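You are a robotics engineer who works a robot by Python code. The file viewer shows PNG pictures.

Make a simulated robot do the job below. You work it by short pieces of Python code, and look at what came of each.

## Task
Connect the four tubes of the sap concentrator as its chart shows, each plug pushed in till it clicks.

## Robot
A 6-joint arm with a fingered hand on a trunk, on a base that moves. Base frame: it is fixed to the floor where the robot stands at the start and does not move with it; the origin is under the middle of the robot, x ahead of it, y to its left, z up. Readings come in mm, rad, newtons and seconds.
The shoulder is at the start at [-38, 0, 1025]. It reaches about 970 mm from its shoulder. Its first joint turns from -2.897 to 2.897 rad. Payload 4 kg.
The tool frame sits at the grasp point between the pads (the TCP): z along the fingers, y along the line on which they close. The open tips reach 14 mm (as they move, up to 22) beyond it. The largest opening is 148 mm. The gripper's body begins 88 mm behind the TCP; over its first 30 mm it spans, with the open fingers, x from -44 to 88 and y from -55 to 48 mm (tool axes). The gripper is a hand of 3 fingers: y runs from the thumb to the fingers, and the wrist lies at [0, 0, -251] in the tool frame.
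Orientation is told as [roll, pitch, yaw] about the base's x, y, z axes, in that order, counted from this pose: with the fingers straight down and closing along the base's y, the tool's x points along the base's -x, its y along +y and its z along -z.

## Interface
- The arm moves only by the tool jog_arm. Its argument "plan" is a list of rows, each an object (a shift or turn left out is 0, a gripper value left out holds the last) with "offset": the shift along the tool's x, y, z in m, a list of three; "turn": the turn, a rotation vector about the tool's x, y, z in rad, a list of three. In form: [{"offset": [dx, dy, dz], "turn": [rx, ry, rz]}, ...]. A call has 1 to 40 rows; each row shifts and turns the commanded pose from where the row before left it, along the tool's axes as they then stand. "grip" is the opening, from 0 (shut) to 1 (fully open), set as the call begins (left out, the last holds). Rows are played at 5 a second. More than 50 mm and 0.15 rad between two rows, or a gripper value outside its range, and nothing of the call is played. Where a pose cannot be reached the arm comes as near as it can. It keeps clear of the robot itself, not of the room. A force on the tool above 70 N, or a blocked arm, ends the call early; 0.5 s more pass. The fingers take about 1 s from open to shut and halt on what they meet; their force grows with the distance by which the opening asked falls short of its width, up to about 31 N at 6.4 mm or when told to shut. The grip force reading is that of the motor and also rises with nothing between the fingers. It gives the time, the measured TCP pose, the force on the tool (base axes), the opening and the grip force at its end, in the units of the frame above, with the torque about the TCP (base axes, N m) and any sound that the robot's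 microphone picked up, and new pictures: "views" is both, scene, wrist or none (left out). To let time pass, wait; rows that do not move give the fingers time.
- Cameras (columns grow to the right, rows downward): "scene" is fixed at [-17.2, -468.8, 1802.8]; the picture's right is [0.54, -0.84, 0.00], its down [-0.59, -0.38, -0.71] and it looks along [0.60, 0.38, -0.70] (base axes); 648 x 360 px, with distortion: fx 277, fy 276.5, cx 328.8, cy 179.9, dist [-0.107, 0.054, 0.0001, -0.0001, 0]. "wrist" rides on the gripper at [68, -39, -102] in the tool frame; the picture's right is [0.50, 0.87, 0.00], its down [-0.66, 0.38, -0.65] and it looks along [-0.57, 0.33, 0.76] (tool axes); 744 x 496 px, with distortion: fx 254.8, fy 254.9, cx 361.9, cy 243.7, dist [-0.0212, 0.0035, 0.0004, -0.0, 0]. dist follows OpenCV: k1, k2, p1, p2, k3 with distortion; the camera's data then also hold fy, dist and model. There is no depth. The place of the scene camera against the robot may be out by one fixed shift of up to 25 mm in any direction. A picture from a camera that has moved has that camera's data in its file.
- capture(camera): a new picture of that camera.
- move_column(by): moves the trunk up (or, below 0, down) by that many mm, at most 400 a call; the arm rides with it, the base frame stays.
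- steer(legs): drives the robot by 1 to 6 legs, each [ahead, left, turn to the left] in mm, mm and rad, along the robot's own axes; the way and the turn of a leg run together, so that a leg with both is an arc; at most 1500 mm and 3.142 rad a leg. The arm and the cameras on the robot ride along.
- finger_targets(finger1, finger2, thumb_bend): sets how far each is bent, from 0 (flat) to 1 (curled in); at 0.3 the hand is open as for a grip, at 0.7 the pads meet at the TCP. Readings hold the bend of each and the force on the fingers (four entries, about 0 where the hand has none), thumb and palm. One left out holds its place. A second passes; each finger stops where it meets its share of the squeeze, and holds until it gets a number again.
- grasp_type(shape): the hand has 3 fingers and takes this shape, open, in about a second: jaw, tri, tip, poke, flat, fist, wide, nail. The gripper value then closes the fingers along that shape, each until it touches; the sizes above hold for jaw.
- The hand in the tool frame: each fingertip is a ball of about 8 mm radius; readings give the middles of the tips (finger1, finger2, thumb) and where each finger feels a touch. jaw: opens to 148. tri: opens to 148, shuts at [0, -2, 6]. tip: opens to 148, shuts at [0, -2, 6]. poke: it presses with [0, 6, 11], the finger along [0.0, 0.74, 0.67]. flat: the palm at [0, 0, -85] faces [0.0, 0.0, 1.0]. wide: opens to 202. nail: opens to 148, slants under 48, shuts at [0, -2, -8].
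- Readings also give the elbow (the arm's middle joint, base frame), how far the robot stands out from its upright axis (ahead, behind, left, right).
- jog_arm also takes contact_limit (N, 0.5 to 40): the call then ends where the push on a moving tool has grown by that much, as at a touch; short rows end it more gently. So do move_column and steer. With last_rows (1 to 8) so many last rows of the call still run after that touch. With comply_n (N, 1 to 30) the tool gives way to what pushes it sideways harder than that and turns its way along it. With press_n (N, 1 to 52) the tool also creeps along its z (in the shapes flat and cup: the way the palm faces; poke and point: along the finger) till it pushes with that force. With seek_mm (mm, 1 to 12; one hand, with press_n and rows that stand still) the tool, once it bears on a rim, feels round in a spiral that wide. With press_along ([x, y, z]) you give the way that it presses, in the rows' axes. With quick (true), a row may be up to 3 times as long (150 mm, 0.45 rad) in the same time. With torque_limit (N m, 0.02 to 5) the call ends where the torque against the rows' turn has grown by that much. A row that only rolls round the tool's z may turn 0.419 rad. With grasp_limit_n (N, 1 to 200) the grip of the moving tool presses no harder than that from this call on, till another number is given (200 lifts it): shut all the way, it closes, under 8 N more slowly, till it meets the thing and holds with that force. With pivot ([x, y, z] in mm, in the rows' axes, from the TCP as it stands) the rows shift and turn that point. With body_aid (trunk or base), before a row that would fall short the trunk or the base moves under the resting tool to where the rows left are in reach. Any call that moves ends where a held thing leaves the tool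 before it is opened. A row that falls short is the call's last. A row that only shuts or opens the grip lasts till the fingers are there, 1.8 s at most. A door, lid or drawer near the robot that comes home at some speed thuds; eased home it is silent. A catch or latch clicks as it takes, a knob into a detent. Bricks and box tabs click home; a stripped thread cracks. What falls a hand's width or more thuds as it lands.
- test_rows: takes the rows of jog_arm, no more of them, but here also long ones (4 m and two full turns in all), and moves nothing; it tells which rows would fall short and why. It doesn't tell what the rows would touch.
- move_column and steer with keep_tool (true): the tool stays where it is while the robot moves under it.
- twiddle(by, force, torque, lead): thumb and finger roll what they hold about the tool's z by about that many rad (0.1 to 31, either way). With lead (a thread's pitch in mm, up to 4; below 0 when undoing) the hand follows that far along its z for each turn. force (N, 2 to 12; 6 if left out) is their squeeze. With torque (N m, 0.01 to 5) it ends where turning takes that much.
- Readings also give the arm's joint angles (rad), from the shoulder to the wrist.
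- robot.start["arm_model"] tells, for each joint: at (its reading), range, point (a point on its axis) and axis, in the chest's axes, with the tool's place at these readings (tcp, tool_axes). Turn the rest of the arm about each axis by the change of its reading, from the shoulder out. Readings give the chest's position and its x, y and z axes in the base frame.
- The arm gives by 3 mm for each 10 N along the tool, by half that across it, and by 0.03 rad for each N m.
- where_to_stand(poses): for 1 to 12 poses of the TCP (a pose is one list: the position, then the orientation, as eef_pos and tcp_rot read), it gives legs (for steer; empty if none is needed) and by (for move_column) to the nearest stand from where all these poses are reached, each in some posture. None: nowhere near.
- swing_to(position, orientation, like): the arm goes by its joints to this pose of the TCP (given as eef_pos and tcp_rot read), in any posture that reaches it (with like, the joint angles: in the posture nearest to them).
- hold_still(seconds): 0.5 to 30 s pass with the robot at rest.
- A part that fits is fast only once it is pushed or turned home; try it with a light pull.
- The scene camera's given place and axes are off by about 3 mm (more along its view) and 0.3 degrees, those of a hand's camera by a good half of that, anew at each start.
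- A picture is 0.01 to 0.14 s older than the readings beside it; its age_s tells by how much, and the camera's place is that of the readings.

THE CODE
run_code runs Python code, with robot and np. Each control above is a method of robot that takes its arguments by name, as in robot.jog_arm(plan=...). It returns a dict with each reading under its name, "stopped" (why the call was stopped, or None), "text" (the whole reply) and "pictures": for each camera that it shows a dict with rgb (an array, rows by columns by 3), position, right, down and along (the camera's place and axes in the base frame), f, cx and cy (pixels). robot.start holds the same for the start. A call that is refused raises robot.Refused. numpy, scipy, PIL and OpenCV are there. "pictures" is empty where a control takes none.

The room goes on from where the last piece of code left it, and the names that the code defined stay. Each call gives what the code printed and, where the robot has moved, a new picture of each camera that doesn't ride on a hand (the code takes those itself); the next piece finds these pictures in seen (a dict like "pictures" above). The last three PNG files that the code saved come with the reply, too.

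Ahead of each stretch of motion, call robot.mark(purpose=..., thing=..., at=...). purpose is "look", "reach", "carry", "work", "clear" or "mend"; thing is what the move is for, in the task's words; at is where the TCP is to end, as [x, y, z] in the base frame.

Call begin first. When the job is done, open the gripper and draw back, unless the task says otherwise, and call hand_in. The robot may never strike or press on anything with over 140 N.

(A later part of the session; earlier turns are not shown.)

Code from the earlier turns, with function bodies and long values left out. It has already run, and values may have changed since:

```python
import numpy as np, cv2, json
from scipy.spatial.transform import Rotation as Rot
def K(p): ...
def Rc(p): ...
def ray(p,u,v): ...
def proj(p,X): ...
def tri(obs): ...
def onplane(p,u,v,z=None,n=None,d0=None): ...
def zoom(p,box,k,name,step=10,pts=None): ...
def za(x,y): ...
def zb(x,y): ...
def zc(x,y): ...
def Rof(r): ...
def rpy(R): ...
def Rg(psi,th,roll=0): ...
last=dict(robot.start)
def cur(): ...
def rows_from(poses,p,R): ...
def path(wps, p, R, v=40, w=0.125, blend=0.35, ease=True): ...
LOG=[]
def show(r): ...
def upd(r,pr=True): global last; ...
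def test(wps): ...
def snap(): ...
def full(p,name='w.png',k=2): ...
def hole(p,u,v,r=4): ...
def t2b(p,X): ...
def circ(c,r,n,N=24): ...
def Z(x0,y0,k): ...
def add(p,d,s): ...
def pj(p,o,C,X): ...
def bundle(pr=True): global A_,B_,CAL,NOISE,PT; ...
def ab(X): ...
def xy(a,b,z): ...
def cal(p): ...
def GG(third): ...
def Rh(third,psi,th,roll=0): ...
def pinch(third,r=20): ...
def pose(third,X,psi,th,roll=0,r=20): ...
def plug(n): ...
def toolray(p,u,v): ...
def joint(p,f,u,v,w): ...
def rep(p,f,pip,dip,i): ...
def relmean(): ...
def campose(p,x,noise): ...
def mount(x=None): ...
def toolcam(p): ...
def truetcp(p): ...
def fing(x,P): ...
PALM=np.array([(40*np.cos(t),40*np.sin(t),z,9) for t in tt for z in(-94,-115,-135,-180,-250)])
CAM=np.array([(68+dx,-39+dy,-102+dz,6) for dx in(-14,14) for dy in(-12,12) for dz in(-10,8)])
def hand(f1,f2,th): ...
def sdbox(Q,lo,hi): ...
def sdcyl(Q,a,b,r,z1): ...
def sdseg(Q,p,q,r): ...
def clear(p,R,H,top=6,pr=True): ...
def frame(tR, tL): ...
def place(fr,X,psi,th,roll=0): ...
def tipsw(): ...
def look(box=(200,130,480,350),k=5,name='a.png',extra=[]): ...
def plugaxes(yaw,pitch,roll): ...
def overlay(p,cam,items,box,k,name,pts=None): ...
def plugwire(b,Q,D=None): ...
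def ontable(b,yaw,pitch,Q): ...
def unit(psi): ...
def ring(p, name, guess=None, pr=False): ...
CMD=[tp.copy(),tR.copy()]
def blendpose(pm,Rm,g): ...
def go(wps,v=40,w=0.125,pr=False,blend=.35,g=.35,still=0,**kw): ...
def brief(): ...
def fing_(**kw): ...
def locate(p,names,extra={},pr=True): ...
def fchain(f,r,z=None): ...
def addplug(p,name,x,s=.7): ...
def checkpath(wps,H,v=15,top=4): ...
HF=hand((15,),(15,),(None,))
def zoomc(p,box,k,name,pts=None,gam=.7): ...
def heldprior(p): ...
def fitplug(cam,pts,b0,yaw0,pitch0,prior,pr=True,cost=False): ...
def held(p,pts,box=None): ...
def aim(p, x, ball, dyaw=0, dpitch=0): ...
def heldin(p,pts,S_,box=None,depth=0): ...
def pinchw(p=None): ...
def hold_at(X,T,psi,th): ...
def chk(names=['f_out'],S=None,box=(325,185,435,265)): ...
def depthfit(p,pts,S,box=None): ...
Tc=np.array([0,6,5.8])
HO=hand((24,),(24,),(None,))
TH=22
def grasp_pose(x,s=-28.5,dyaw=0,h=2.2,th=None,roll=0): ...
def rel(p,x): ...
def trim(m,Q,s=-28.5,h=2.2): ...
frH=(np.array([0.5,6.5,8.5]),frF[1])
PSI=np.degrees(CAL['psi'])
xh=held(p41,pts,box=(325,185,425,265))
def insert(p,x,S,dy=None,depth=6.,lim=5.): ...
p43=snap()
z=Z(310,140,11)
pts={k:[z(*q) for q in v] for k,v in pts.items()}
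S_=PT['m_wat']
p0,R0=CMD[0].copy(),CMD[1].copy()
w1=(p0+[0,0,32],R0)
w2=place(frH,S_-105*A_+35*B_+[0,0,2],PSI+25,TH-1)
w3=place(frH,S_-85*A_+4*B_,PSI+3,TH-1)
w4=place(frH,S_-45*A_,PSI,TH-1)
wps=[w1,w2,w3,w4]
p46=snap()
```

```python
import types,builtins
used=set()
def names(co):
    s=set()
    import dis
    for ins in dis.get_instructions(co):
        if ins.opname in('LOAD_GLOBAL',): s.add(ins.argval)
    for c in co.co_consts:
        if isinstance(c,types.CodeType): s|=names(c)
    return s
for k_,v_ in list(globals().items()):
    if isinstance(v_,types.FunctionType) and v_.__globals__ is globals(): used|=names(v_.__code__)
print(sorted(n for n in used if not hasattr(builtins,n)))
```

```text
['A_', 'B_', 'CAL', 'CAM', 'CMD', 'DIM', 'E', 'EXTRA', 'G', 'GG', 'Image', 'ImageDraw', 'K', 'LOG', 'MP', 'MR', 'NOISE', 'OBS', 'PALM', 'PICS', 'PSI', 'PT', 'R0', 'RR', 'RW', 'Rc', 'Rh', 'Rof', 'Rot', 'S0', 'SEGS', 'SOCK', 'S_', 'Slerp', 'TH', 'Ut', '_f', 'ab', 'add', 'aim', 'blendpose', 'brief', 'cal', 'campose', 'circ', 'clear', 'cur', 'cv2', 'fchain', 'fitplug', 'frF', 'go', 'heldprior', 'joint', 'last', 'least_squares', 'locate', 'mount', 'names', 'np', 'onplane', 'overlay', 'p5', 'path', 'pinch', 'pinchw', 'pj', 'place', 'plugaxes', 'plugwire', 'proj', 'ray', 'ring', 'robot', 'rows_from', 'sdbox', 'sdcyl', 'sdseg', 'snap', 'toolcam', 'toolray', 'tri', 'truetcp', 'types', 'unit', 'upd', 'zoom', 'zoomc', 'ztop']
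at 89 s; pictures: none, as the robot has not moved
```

```python
R0=np.diag([-1.,1.,-1.])
CMD[1]=w4[1].copy(); pm_,Rm_=cur(); print(Rot.from_matrix(Rm_@CMD[1].T).as_rotvec()*1000)
CMD[1]=Rot.from_rotvec(.35*Rot.from_matrix(Rm_@CMD[1].T).as_rotvec()).as_matrix()@CMD[1]
p46['tcp'],p46['R']=cur()
locate(p46,['m_in','m_sap'])
z=Z(325,185,12)
pts=dict(body=[(420,548),(720,608)], col=[(230,222),(220,433)], colfront=[(385,320),(355,410)], colrear=[(199,300)], bodyfront=[(878,490),(850,560)], ball=[(930,576),(985,562)])
pts={k:[z(*q) for q in v] for k,v in pts.items()}
xh=held(p46,pts,(325,185,435,265))
print(ab(xh[:3]-S_))
```

```text
[ 1.9 -0.8  3.4]
Traceback (most recent call last):
  File "code91", line 5, in <module>
    locate(p46,['m_in','m_sap'])
    ~~~~~~^^^^^^^^^^^^^^^^^^^^^^
  File "code40", line 3, in locate
    obs=[(n,ring(p,n),.3) for n in names]+[(n,uv,.7) for n,uv in extra.items()]
            ~~~~^^^^^
  File "code37", line 16, in ring
    s=least_squares(lambda v:np.r_[np.linalg.norm(Pp-v[:2],axis=1)-v[2],(v[2]-RR)*RW],[0,0,RR],loss='cauchy',f_scale=.2)
  File "code37", line 16, in <lambda>
    s=least_squares(lambda v:np.r_[np.linalg.norm(Pp-v[:2],axis=1)-v[2],(v[2]-RR)*RW],[0,0,RR],loss='cauchy',f_scale=.2)
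                                                  ~~^~~~~~
ValueError: operands could not be broadcast together with shapes (0,) (2,)
at 89 s; pictures: none, as the robot has not moved
```

```python
print(proj(cal(p46),[PT['m_in'],PT['m_sap'],PT['m_wat']]))
```

```text
[[545.6 -32.1]
 [468.9 117.1]
 [425.8 200.8]]
at 89 s; pictures: none, as the robot has not moved
```

```python
p46.pop('_o');p46.pop('_C')
locate(p46,['m_in','m_sap'])
z=Z(325,185,12)
pts=dict(body=[(420,548),(720,608)], col=[(230,222),(220,433)], colfront=[(385,320),(355,410)], colrear=[(199,300)], bodyfront=[(878,490),(850,560)], ball=[(930,576),(985,562)])
pts={k:[z(*q) for q in v] for k,v in pts.items()}
xh=held(p46,pts,(325,185,435,265))
print(ab(xh[:3]-S_))
```

```text
loc [-0.2  0.4 -0. ] [0.4 0.  0.1] res [ 0.2  0.1 -0.3 -0.2]
fit [651.5 -88.6 917.9  -9.2   0.1] res [-0.2  0.  -0.4 -0.4  0.4  0.1 -0.3 -0.2  0.1  0.   0. ] prior [-0.4  1.5  0. ] sd [0.5 0.5 0.4 0.7 0.6]
ball [657.2  19.4 917.9] yaw vs panel 0.2 pitch 0.1 tips in plug frame [[-28.3, 12.5, 2.5], [-27.8, -12.9, 3.0]]
[-19.4  -0.1  -3. ]
at 89 s; pictures: b.png
```

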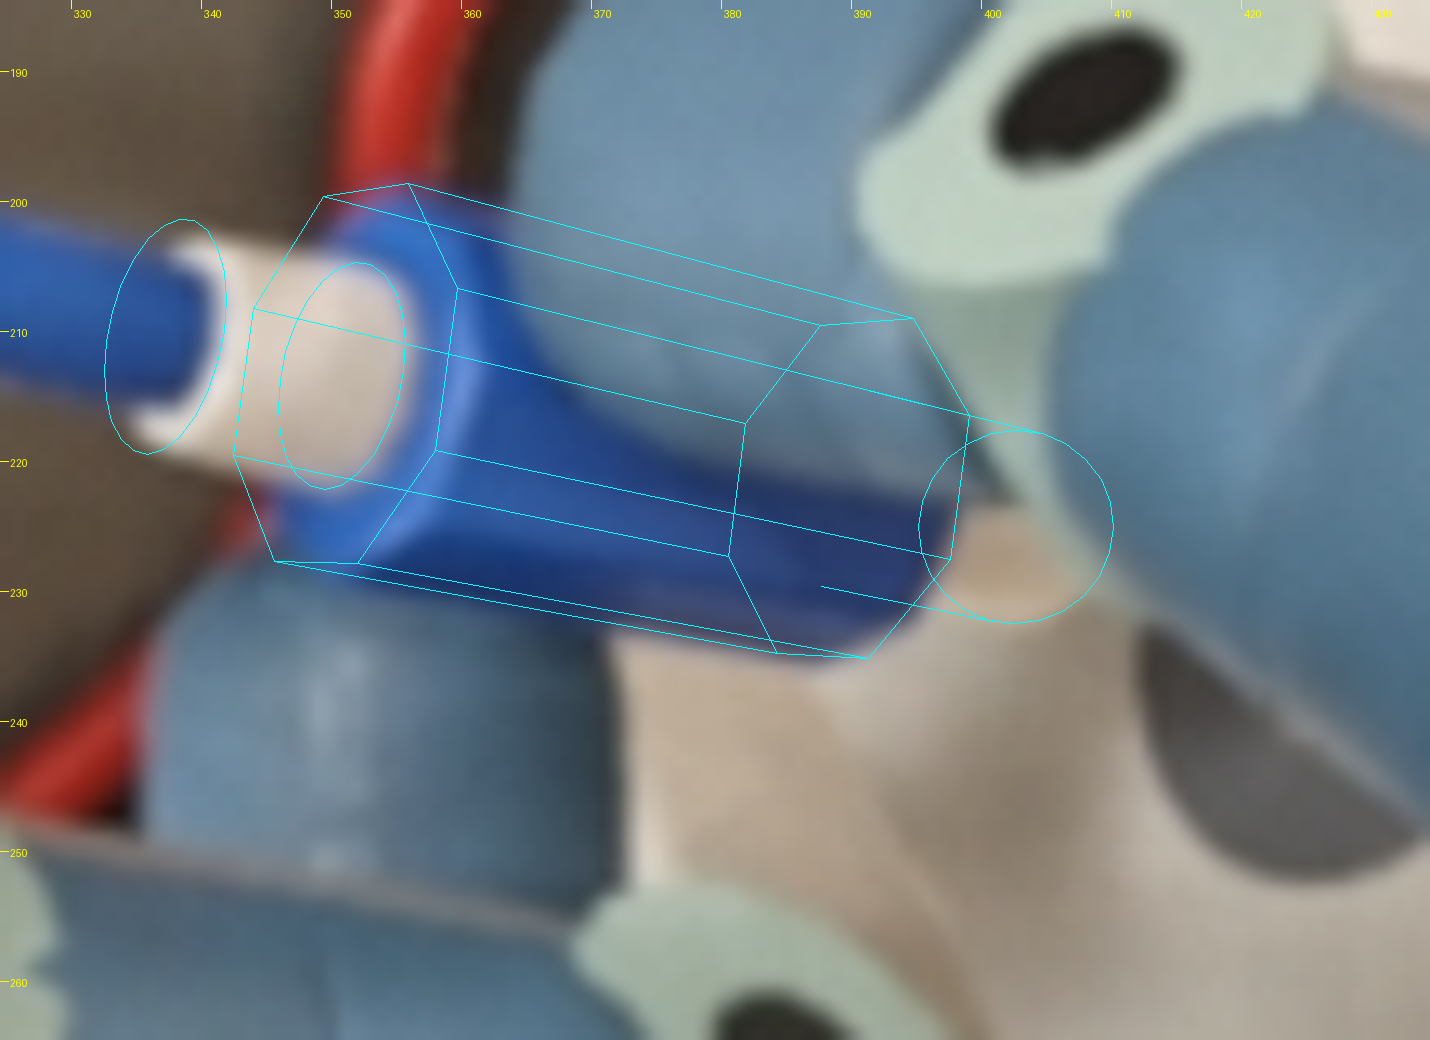

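```python
robot.mark(purpose='work',thing='blue plug into MEMBRANE WATER',at=list(aim(p46,xh,S_+7*A_)[0]))
insert(p46,xh,S_,depth=7,lim=5)
p47=chk(['m_in','m_sap'])
```

```text
err [0.1 0.3 0.4] [-2.6  6.5 -3.4] t 91.5 F(ab) [-5.1 -0.9  0.1] ff [10.5, 10.5, 0.0, 0.0, 0.0, 0.0] tips [[12.6, 2.5, 6.9], [-11.8, 0.8, 5.4], [-0.6, 28.6, -37.5]]
   >> touch: [[8.3, 1.5, 8.3], [-7.0, 0.8, 6.7], -]
hand-cmd [0.3 0.2 0.5] pinch-socket [-23.4   0.1   2.4] moment [-0.01, 0.03, 0.0]
at 92 s; pictures: scene, a.png
```

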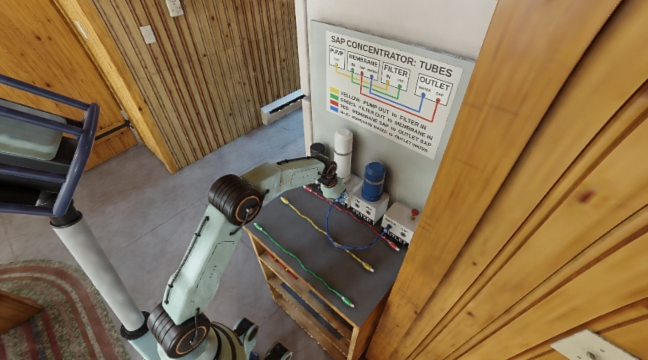

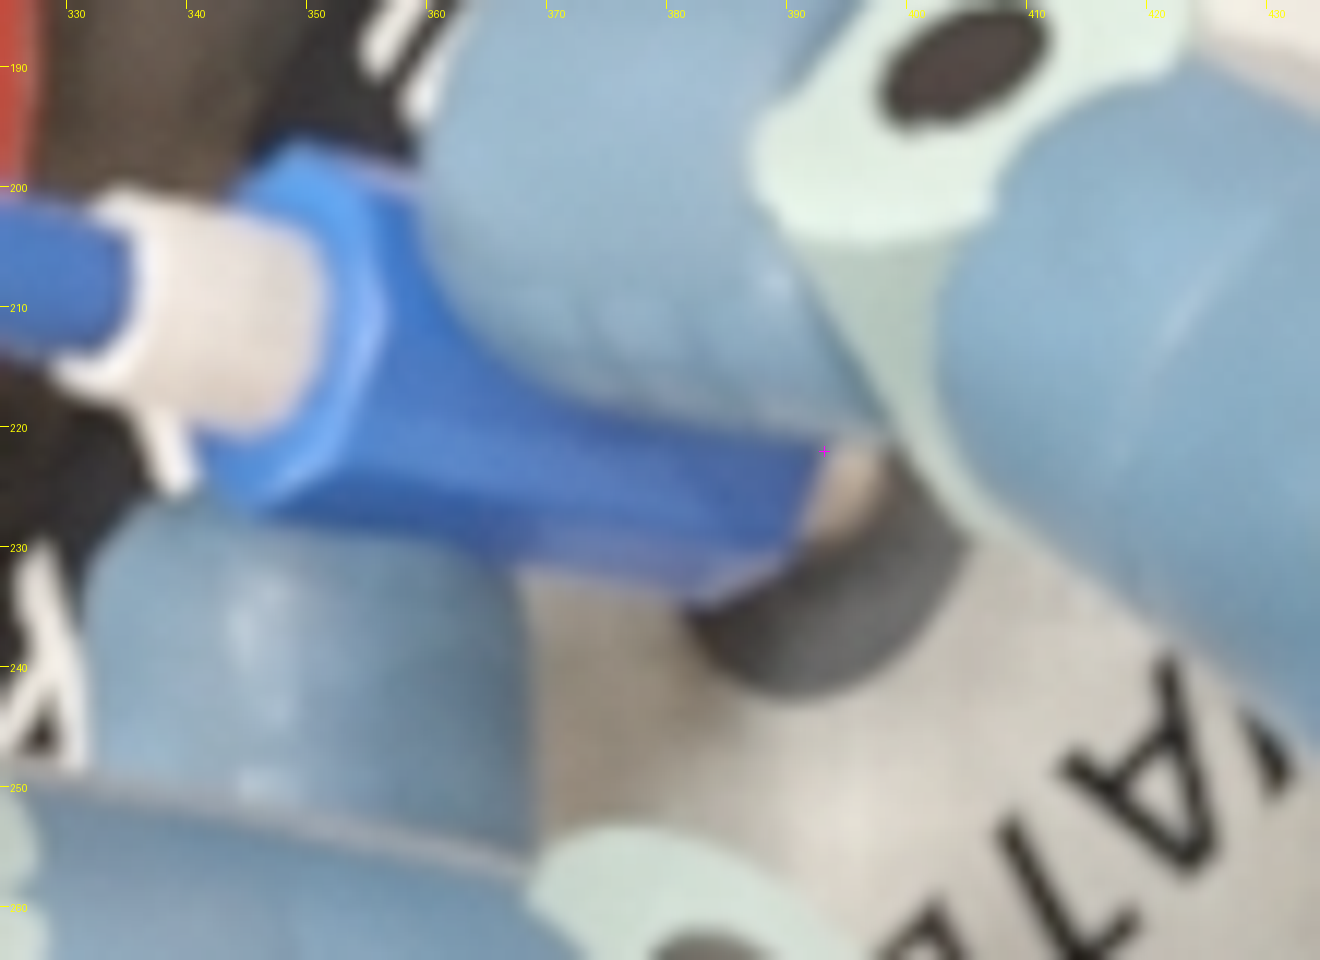

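```python
z=Z(325,185,12)
pts=dict(body=[(380,538),(690,604),(380,160)], col=[(170,200),(170,415)], colfront=[(326,300),(295,395)], colrear=[(135,280)], bodyfront=[(820,470),(795,540)])
pts={k:[z(*q) for q in v] for k,v in pts.items()}
xd=depthfit(p47,pts,S_,(325,185,435,265))
print(Tc if 'Tc' in globals() else None)
```

```text
fit [674.5 -92.6 920.9 -10.6  -1. ] res [-0.   0.3  0.2 -0.5 -0.4  0.4  0.2 -0.4 -0.3  0. ] prior [-0.7  0.4 -0.6 -0.5] sd [0.5 0.3 0.3 0.7 0.9]
ball-socket [ 4.  -0.3  0.1] yaw -1.1338022348672716 pitch -0.9937656807442458 gap body-face 6.516783959159831
[0.  6.  5.8]
at 92 s; pictures: b.png
```

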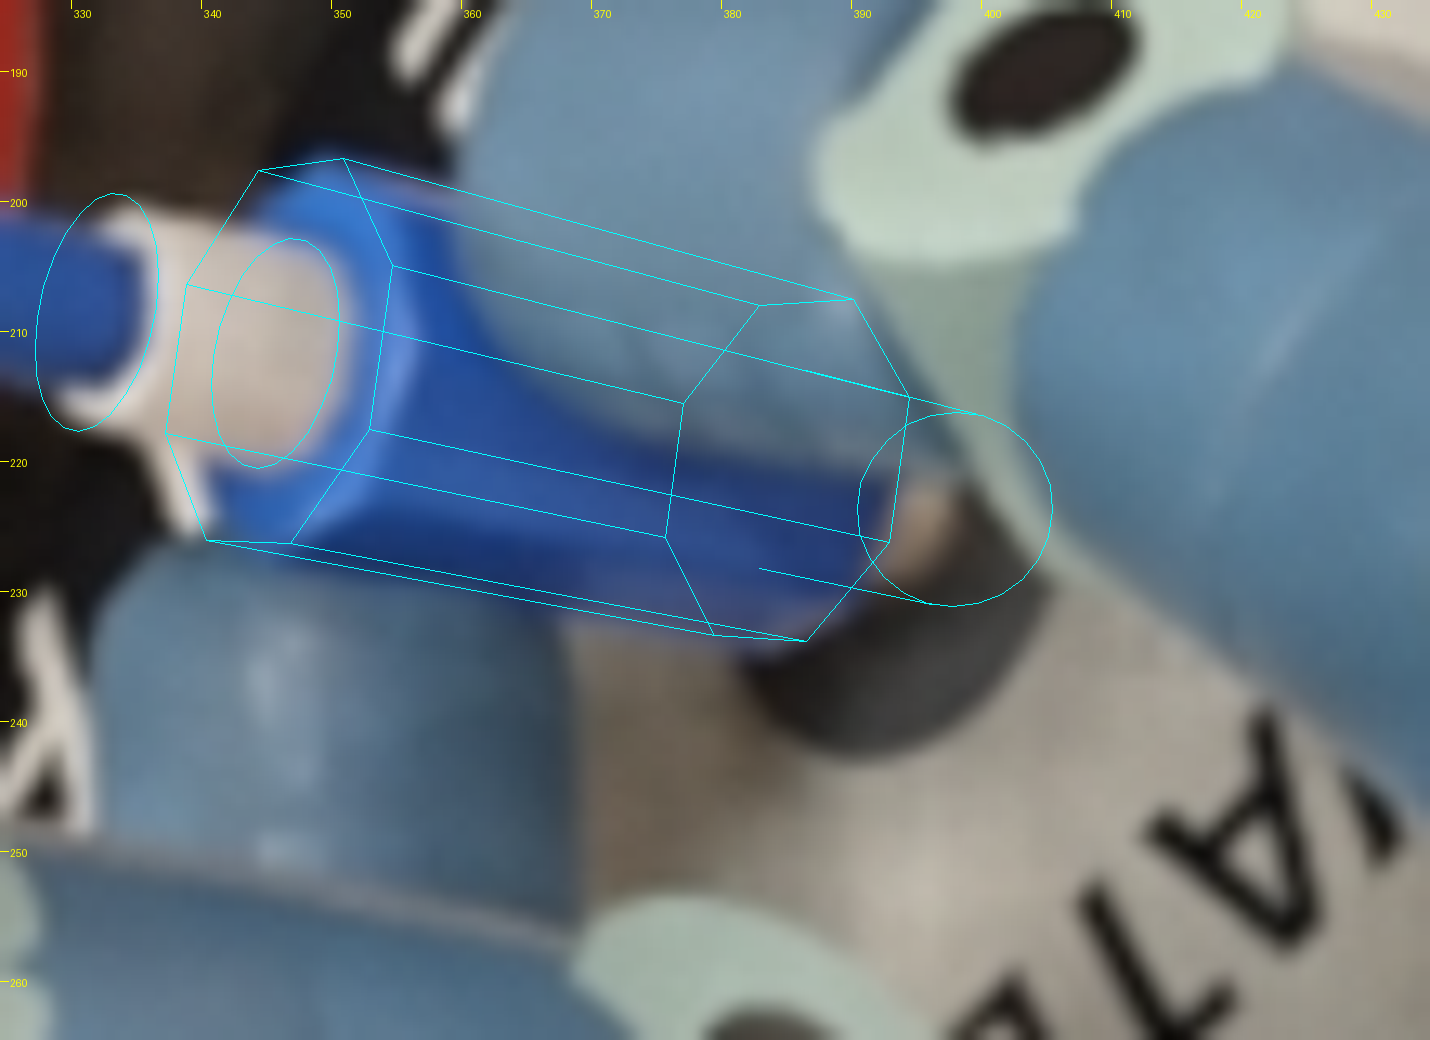

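```python
go([(CMD[0]+3.5*A_+[0,0,-.8],CMD[1])],v=3,g=0,contact_limit=4.5)
p48=chk(['m_in','m_sap'])
```

```text
err [-0.1 -0.8 -0. ] [-1.5  7.3 -3.4] t 92.4 F(ab) [-7.   0.8  1.3] ff [11.2, 10.6, 0.0, 0.1, 0.0, 0.1] tips [[13.2, 1.0, 4.9], [-12.4, 0.1, 5.0], [-0.6, 28.6, -37.5]]
   >> touch: [[7.6, 0.0, 7.2], [-7.8, -0.3, 6.9], -]
hand-cmd [-1.2 -0.6  0.4] pinch-socket [-22.9  -0.7   2.2] moment [0.01, 0.01, 0.0]
at 92 s; pictures: scene, a.png
```

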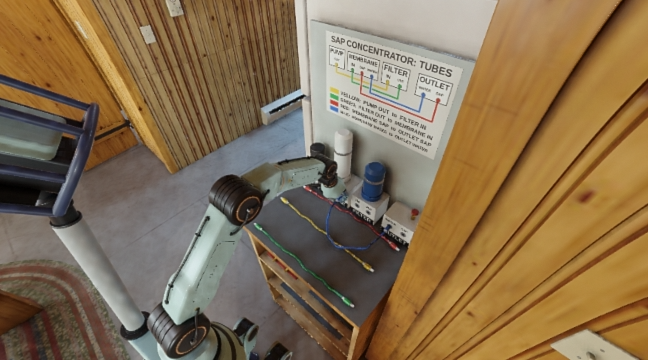

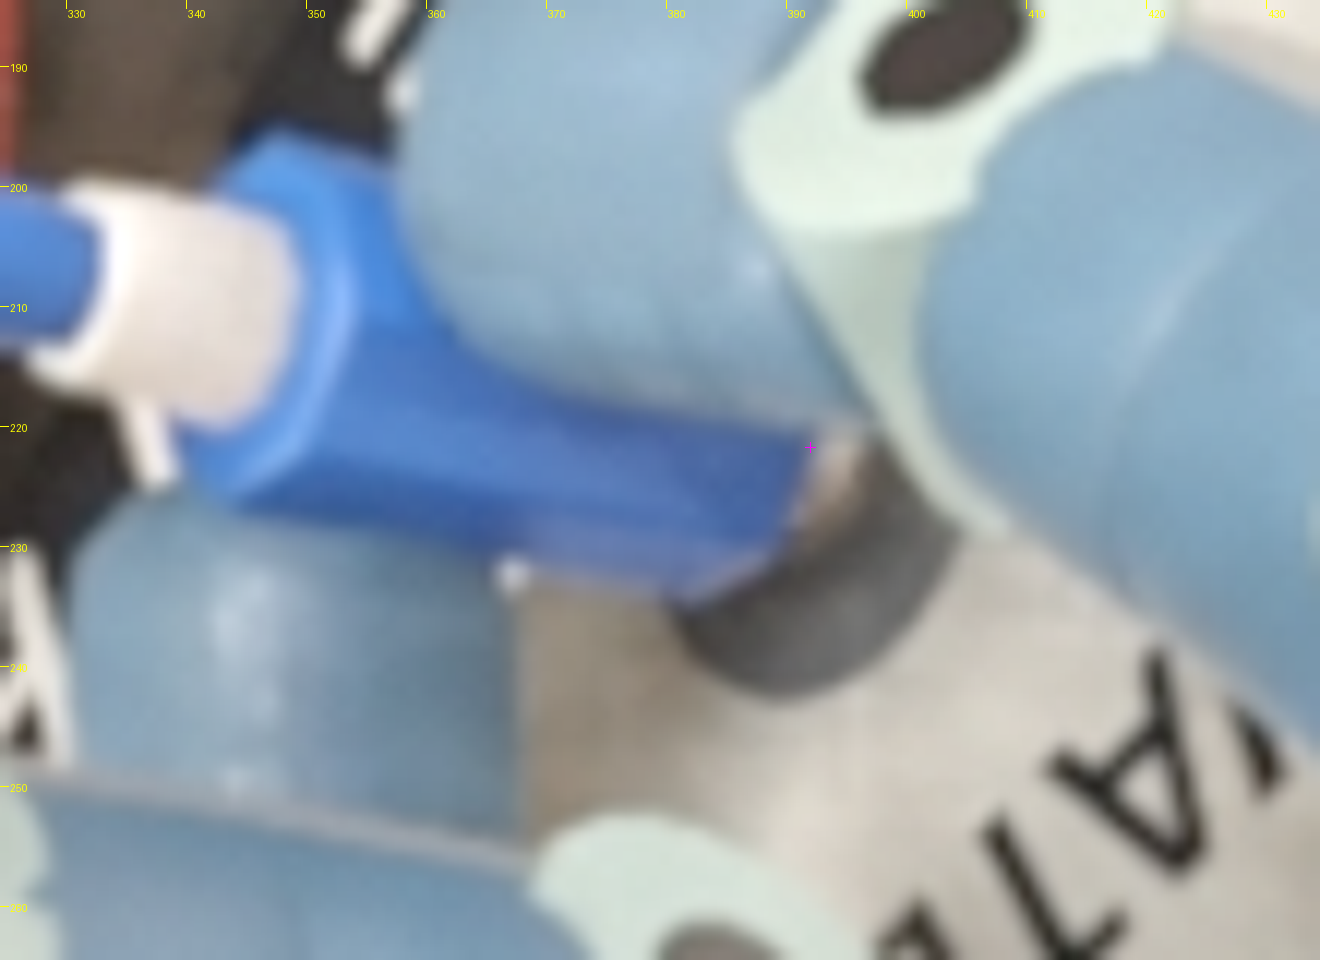

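```python
gap=6.3
wc=hold_at(S_-(gap+35)*A_+[0,0,.5],Tc,PSI,26)
robot.mark(purpose='work',thing='blue plug into MEMBRANE WATER',at=list(wc[0]))
fing_(finger1=.63,finger2=.63)
go([wc],v=10,w=.06,g=0)
p49=chk(['m_in','m_sap'])
```

```text
t 93.3 F(ab) [-1.8  0.1  0.2] ff [0.1, 0.0, 0.0, 0.0, 0.1, 0.0] tips [[19.2, 9.9, 6.5], [-19.1, 10.1, 5.5], [0.2, 26.8, -40.3]]
   bend [0.62, 0.63, 1.0]
err [-0.2  1.  -0.2] [-2.7  2.3 -3.6] t 94.5 F(ab) [ 0.4 -0.5 -0.1] ff [0.1, 0.0, 0.0, 0.0, 0.0, 0.1] tips [[17.9, 10.4, 6.2], [-17.5, 10.3, 5.9], [-0.3, 28.4, -38.0]]
hand-cmd [ 0.3 -0.4  0.4] pinch-socket [-36.8  -0.3   1.3] moment [-0.02, -0.01, 0.0]
at 94 s; pictures: scene, a.png
```

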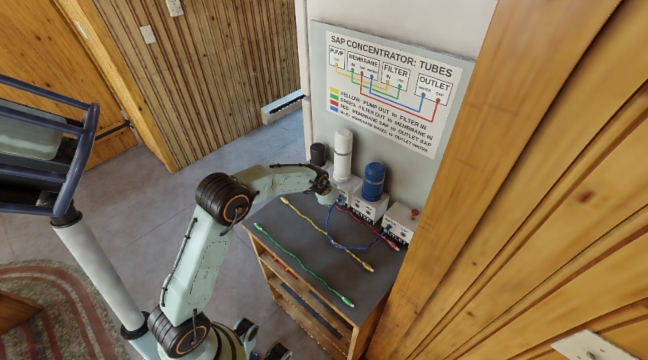

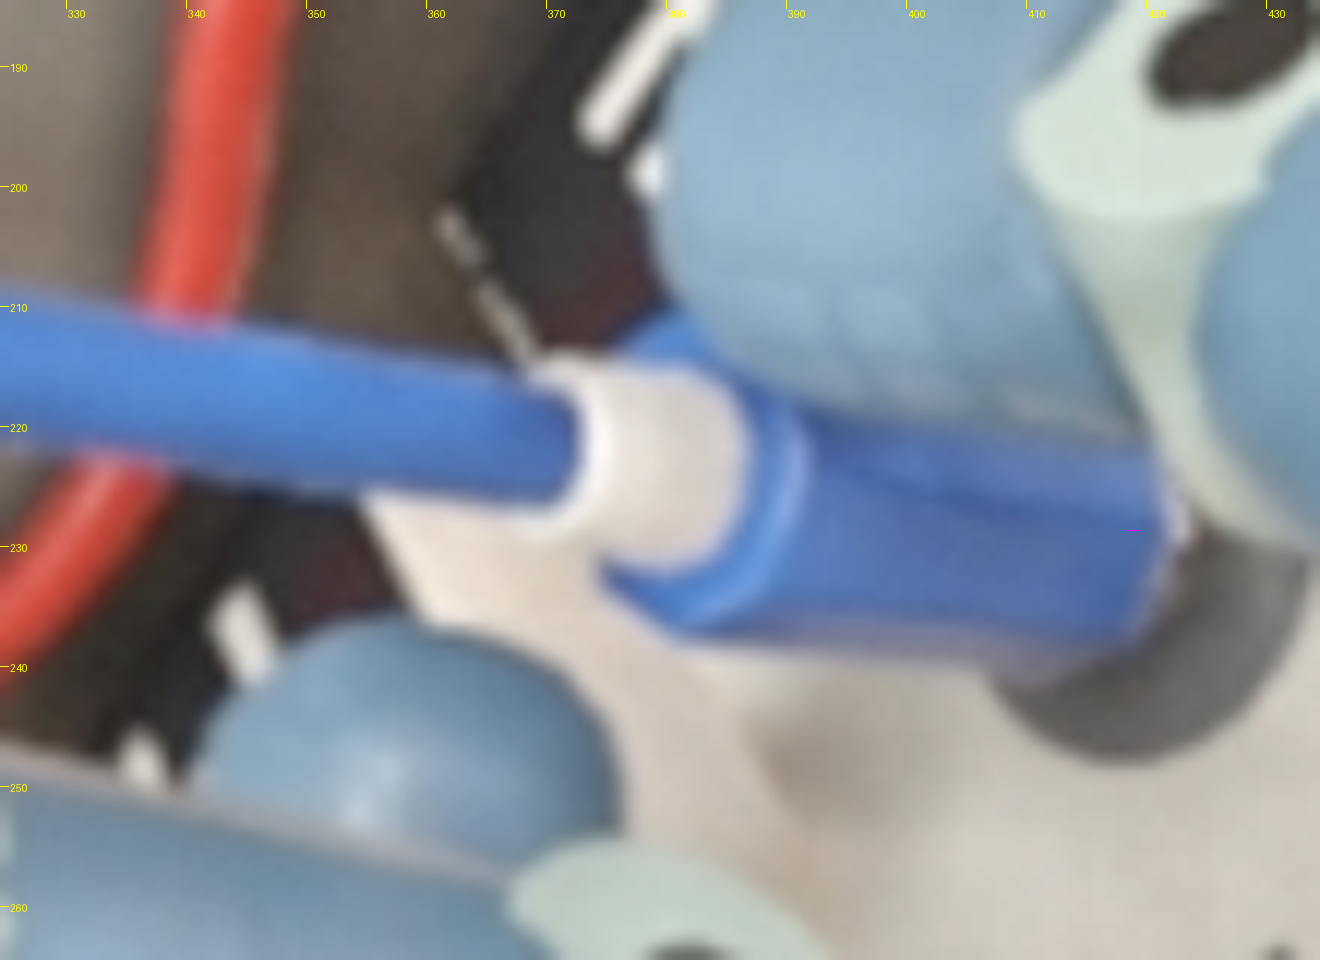

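```python
z=Z(325,185,12)
pts=dict(body=[(760,648),(1000,675)], col=[(600,360),(600,555)], colfront=[(750,450),(720,540)], colrear=[(585,440)], bodyfront=[(1172,540),(1145,615)])
pts={k:[z(*q) for q in v] for k,v in pts.items()}
xd=depthfit(p49,pts,S_)
fing_(finger1=.69,finger2=.69)
p50=chk(['m_in','m_sap'])
```

```text
fit [675.1 -92.5 921.   -8.9   0.9] res [-0.1  0.2 -0.3 -0.5  0.5  0.3 -0.6 -0.1 -0. ] prior [-0.3  0.2  0.2  0.4] sd [0.6 0.3 0.3 0.7 0.7]
ball-socket [ 4.6 -0.1  0.1] yaw 0.49349605158716514 pitch 0.8777596841878712 gap body-face 5.940296070180365
t 95.7 F(ab) [1.  0.  0.1] ff [3.6, 3.6, 0.1, 0.1, 0.0, 0.1] tips [[10.2, 4.5, 5.6], [-11.3, 5.2, 5.7], [-0.4, 27.7, -39.2]]
   >> touch: [[4.5, 6.5, 7.5], [-3.3, 6.3, 7.7], -]
   bend [0.68, 0.68, 1.0]
hand-cmd [ 1.4 -0.5 -0. ] pinch-socket [-40.8  -1.1  -1.3] moment [-0.03, -0.01, 0.01]
at 96 s; pictures: scene, a.png
```

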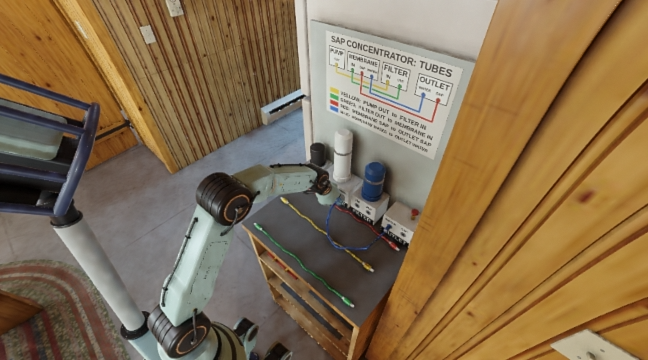

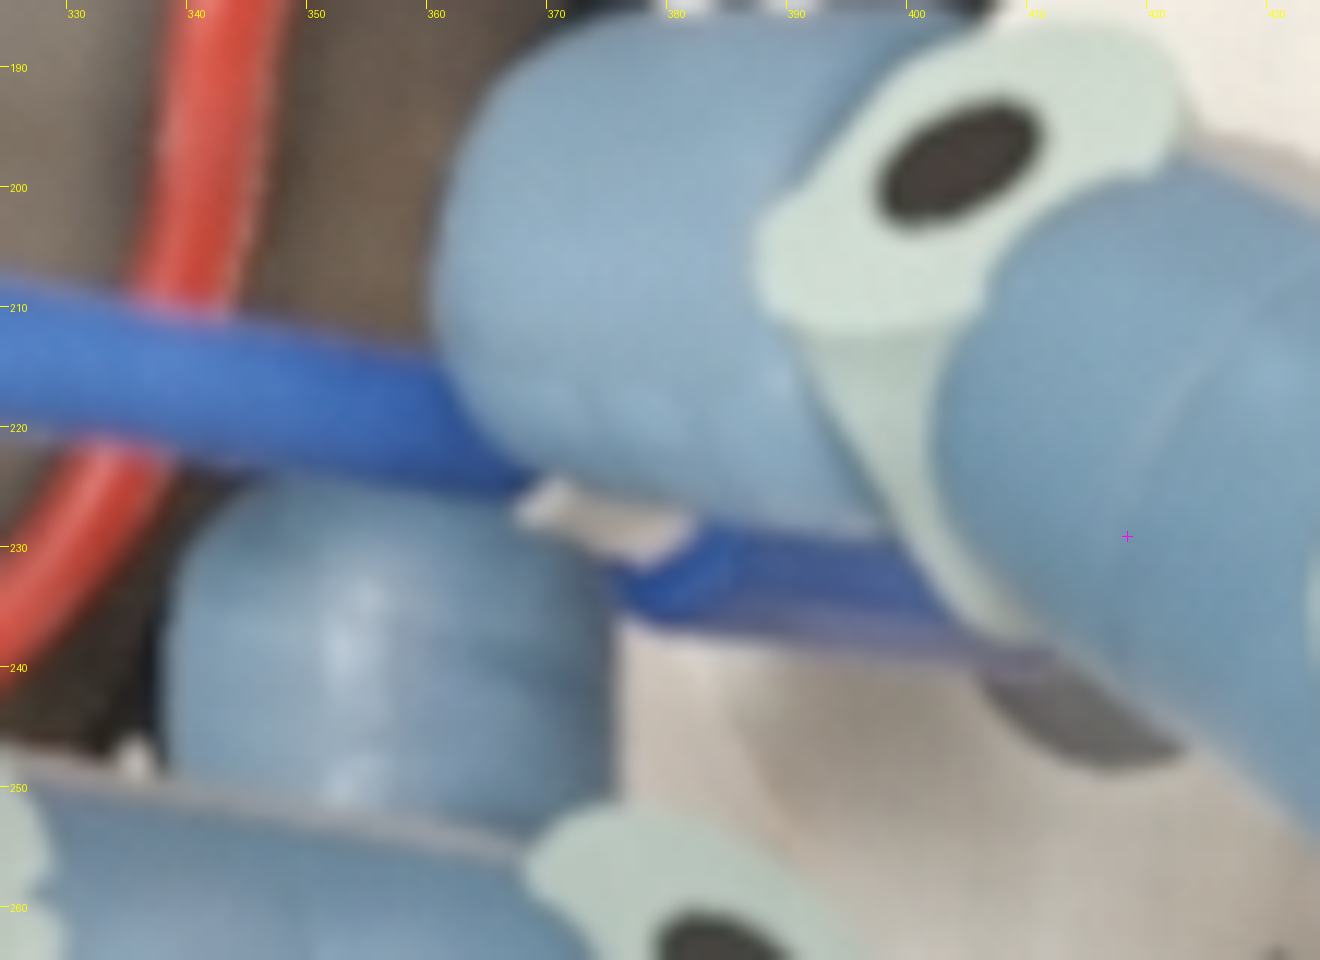

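```python
r_=go([(CMD[0]+20*A_+[0,0,.8],CMD[1])],v=4,g=0,contact_limit=32)
print([l for l in r_['text'].split('\n') if 'heard' in l])
p51=chk(['m_in','m_sap'])
```

```text
err [-9.6 -0.5  1.1] [ 1.6 15.7 -3.6] t 97.5 F(ab) [-23.1   0.6   0.6] ff [12.2, 12.0, 0.0, 0.0, 0.0, 0.0] tips [[11.1, 5.9, 6.8], [-8.7, 5.3, 6.6], [0.0, 27.9, -38.0]]
   >> touch: [[6.2, 8.4, 9.8], [-5.8, 8.6, 10.2], -]
   >> heard: snap
['heard: snap']
hand-cmd [-8.5 -0.8  1.4] pinch-socket [-29.6   0.3   0.2] moment [-0.01, 0.1, 0.02]
at 98 s; pictures: scene, a.png
```

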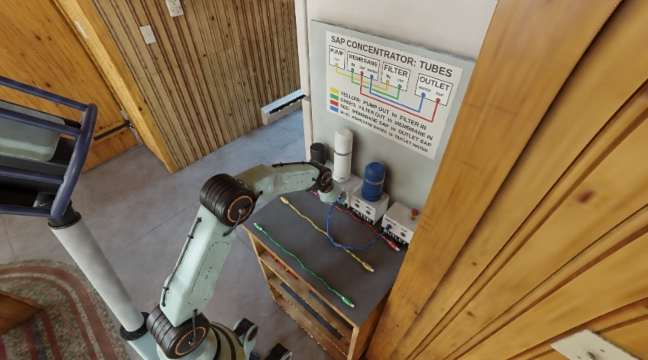

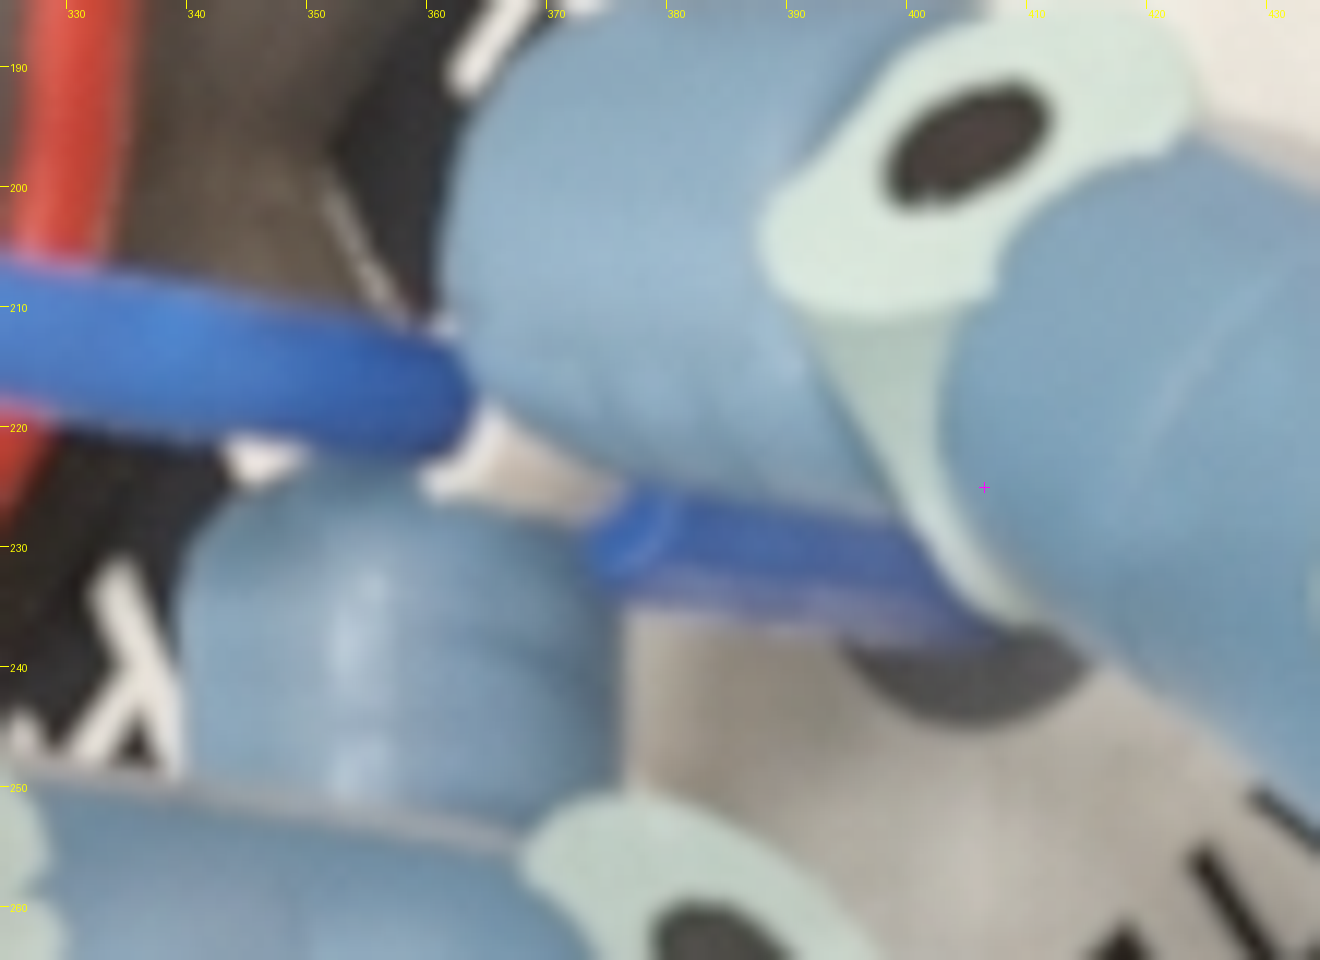

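```python
robot.mark(purpose='clear',thing='blue plug (left end)',at=list(CMD[0]-16*A_))
go([(CMD[0]-16*A_,CMD[1])],v=8,g=0)
fing_(finger1=.6,finger2=.6)
p52=chk(['m_in','m_sap'],box=(335,185,445,265))
```

```text
err [ 0.1 -0.3  1.3] [-1.   6.  -6.6] t 98.8 F(ab) [1.4 0.6 0.8] ff [0.7, 0.9, 0.0, 0.0, 0.0, 0.0] tips [[11.3, 9.6, 8.1], [-10.1, 9.0, 8.6], [0.0, 27.9, -38.0]]
   >> touch: [[5.4, 10.3, 10.8], [-2.7, 9.5, 9.8], -]
t 100.0 F(ab) [0.3 0.3 0.2] ff [0.0, 0.0, 0.1, 0.0, 0.0, 0.0] tips [[22.0, 13.7, 6.1], [-22.7, 13.0, 6.4], [0.4, 28.3, -38.9]]
   bend [0.6, 0.6, 1.0]
hand-cmd [ 0.5 -0.9  0.8] pinch-socket [-29.8  -1.3   3.5] moment [-0.03, -0.01, 0.0]
at 100 s; pictures: scene, a.png
```

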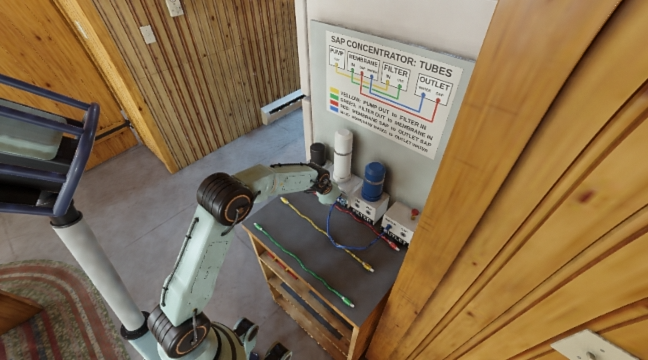

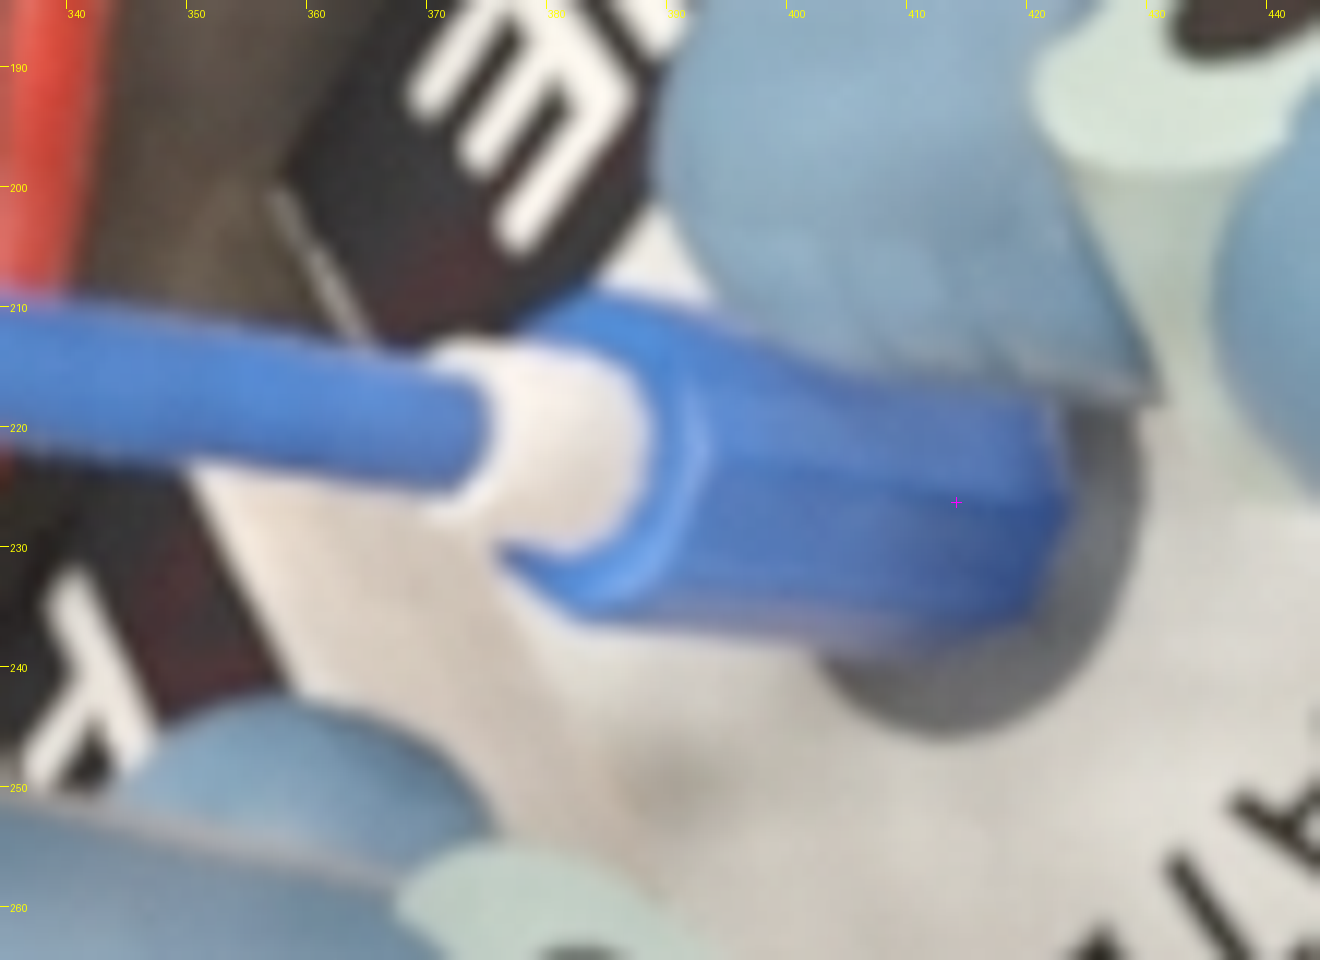

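```python
zoomc(p43,(385,230,465,280),14,'a.png')
print(PALM.shape,CAM, HO.keys())
print(plug('rL'))
full(p52)
```

```text
(120, 4) [[  54  -51 -112    6]
 [  54  -51  -94    6]
 [  54  -27 -112    6]
 [  54  -27  -94    6]
 [  82  -51 -112    6]
 [  82  -51  -94    6]
 [  82  -27 -112    6]
 [  82  -27  -94    6]] dict_keys(['f1', 'f2', 'th', 'palm', 'cam'])
(array([673.3, 112.7, 869.5]), array([0.2, 1. , 0. ]), np.float64(80.98275537886941))
at 100 s; pictures: a.png, w.png
```

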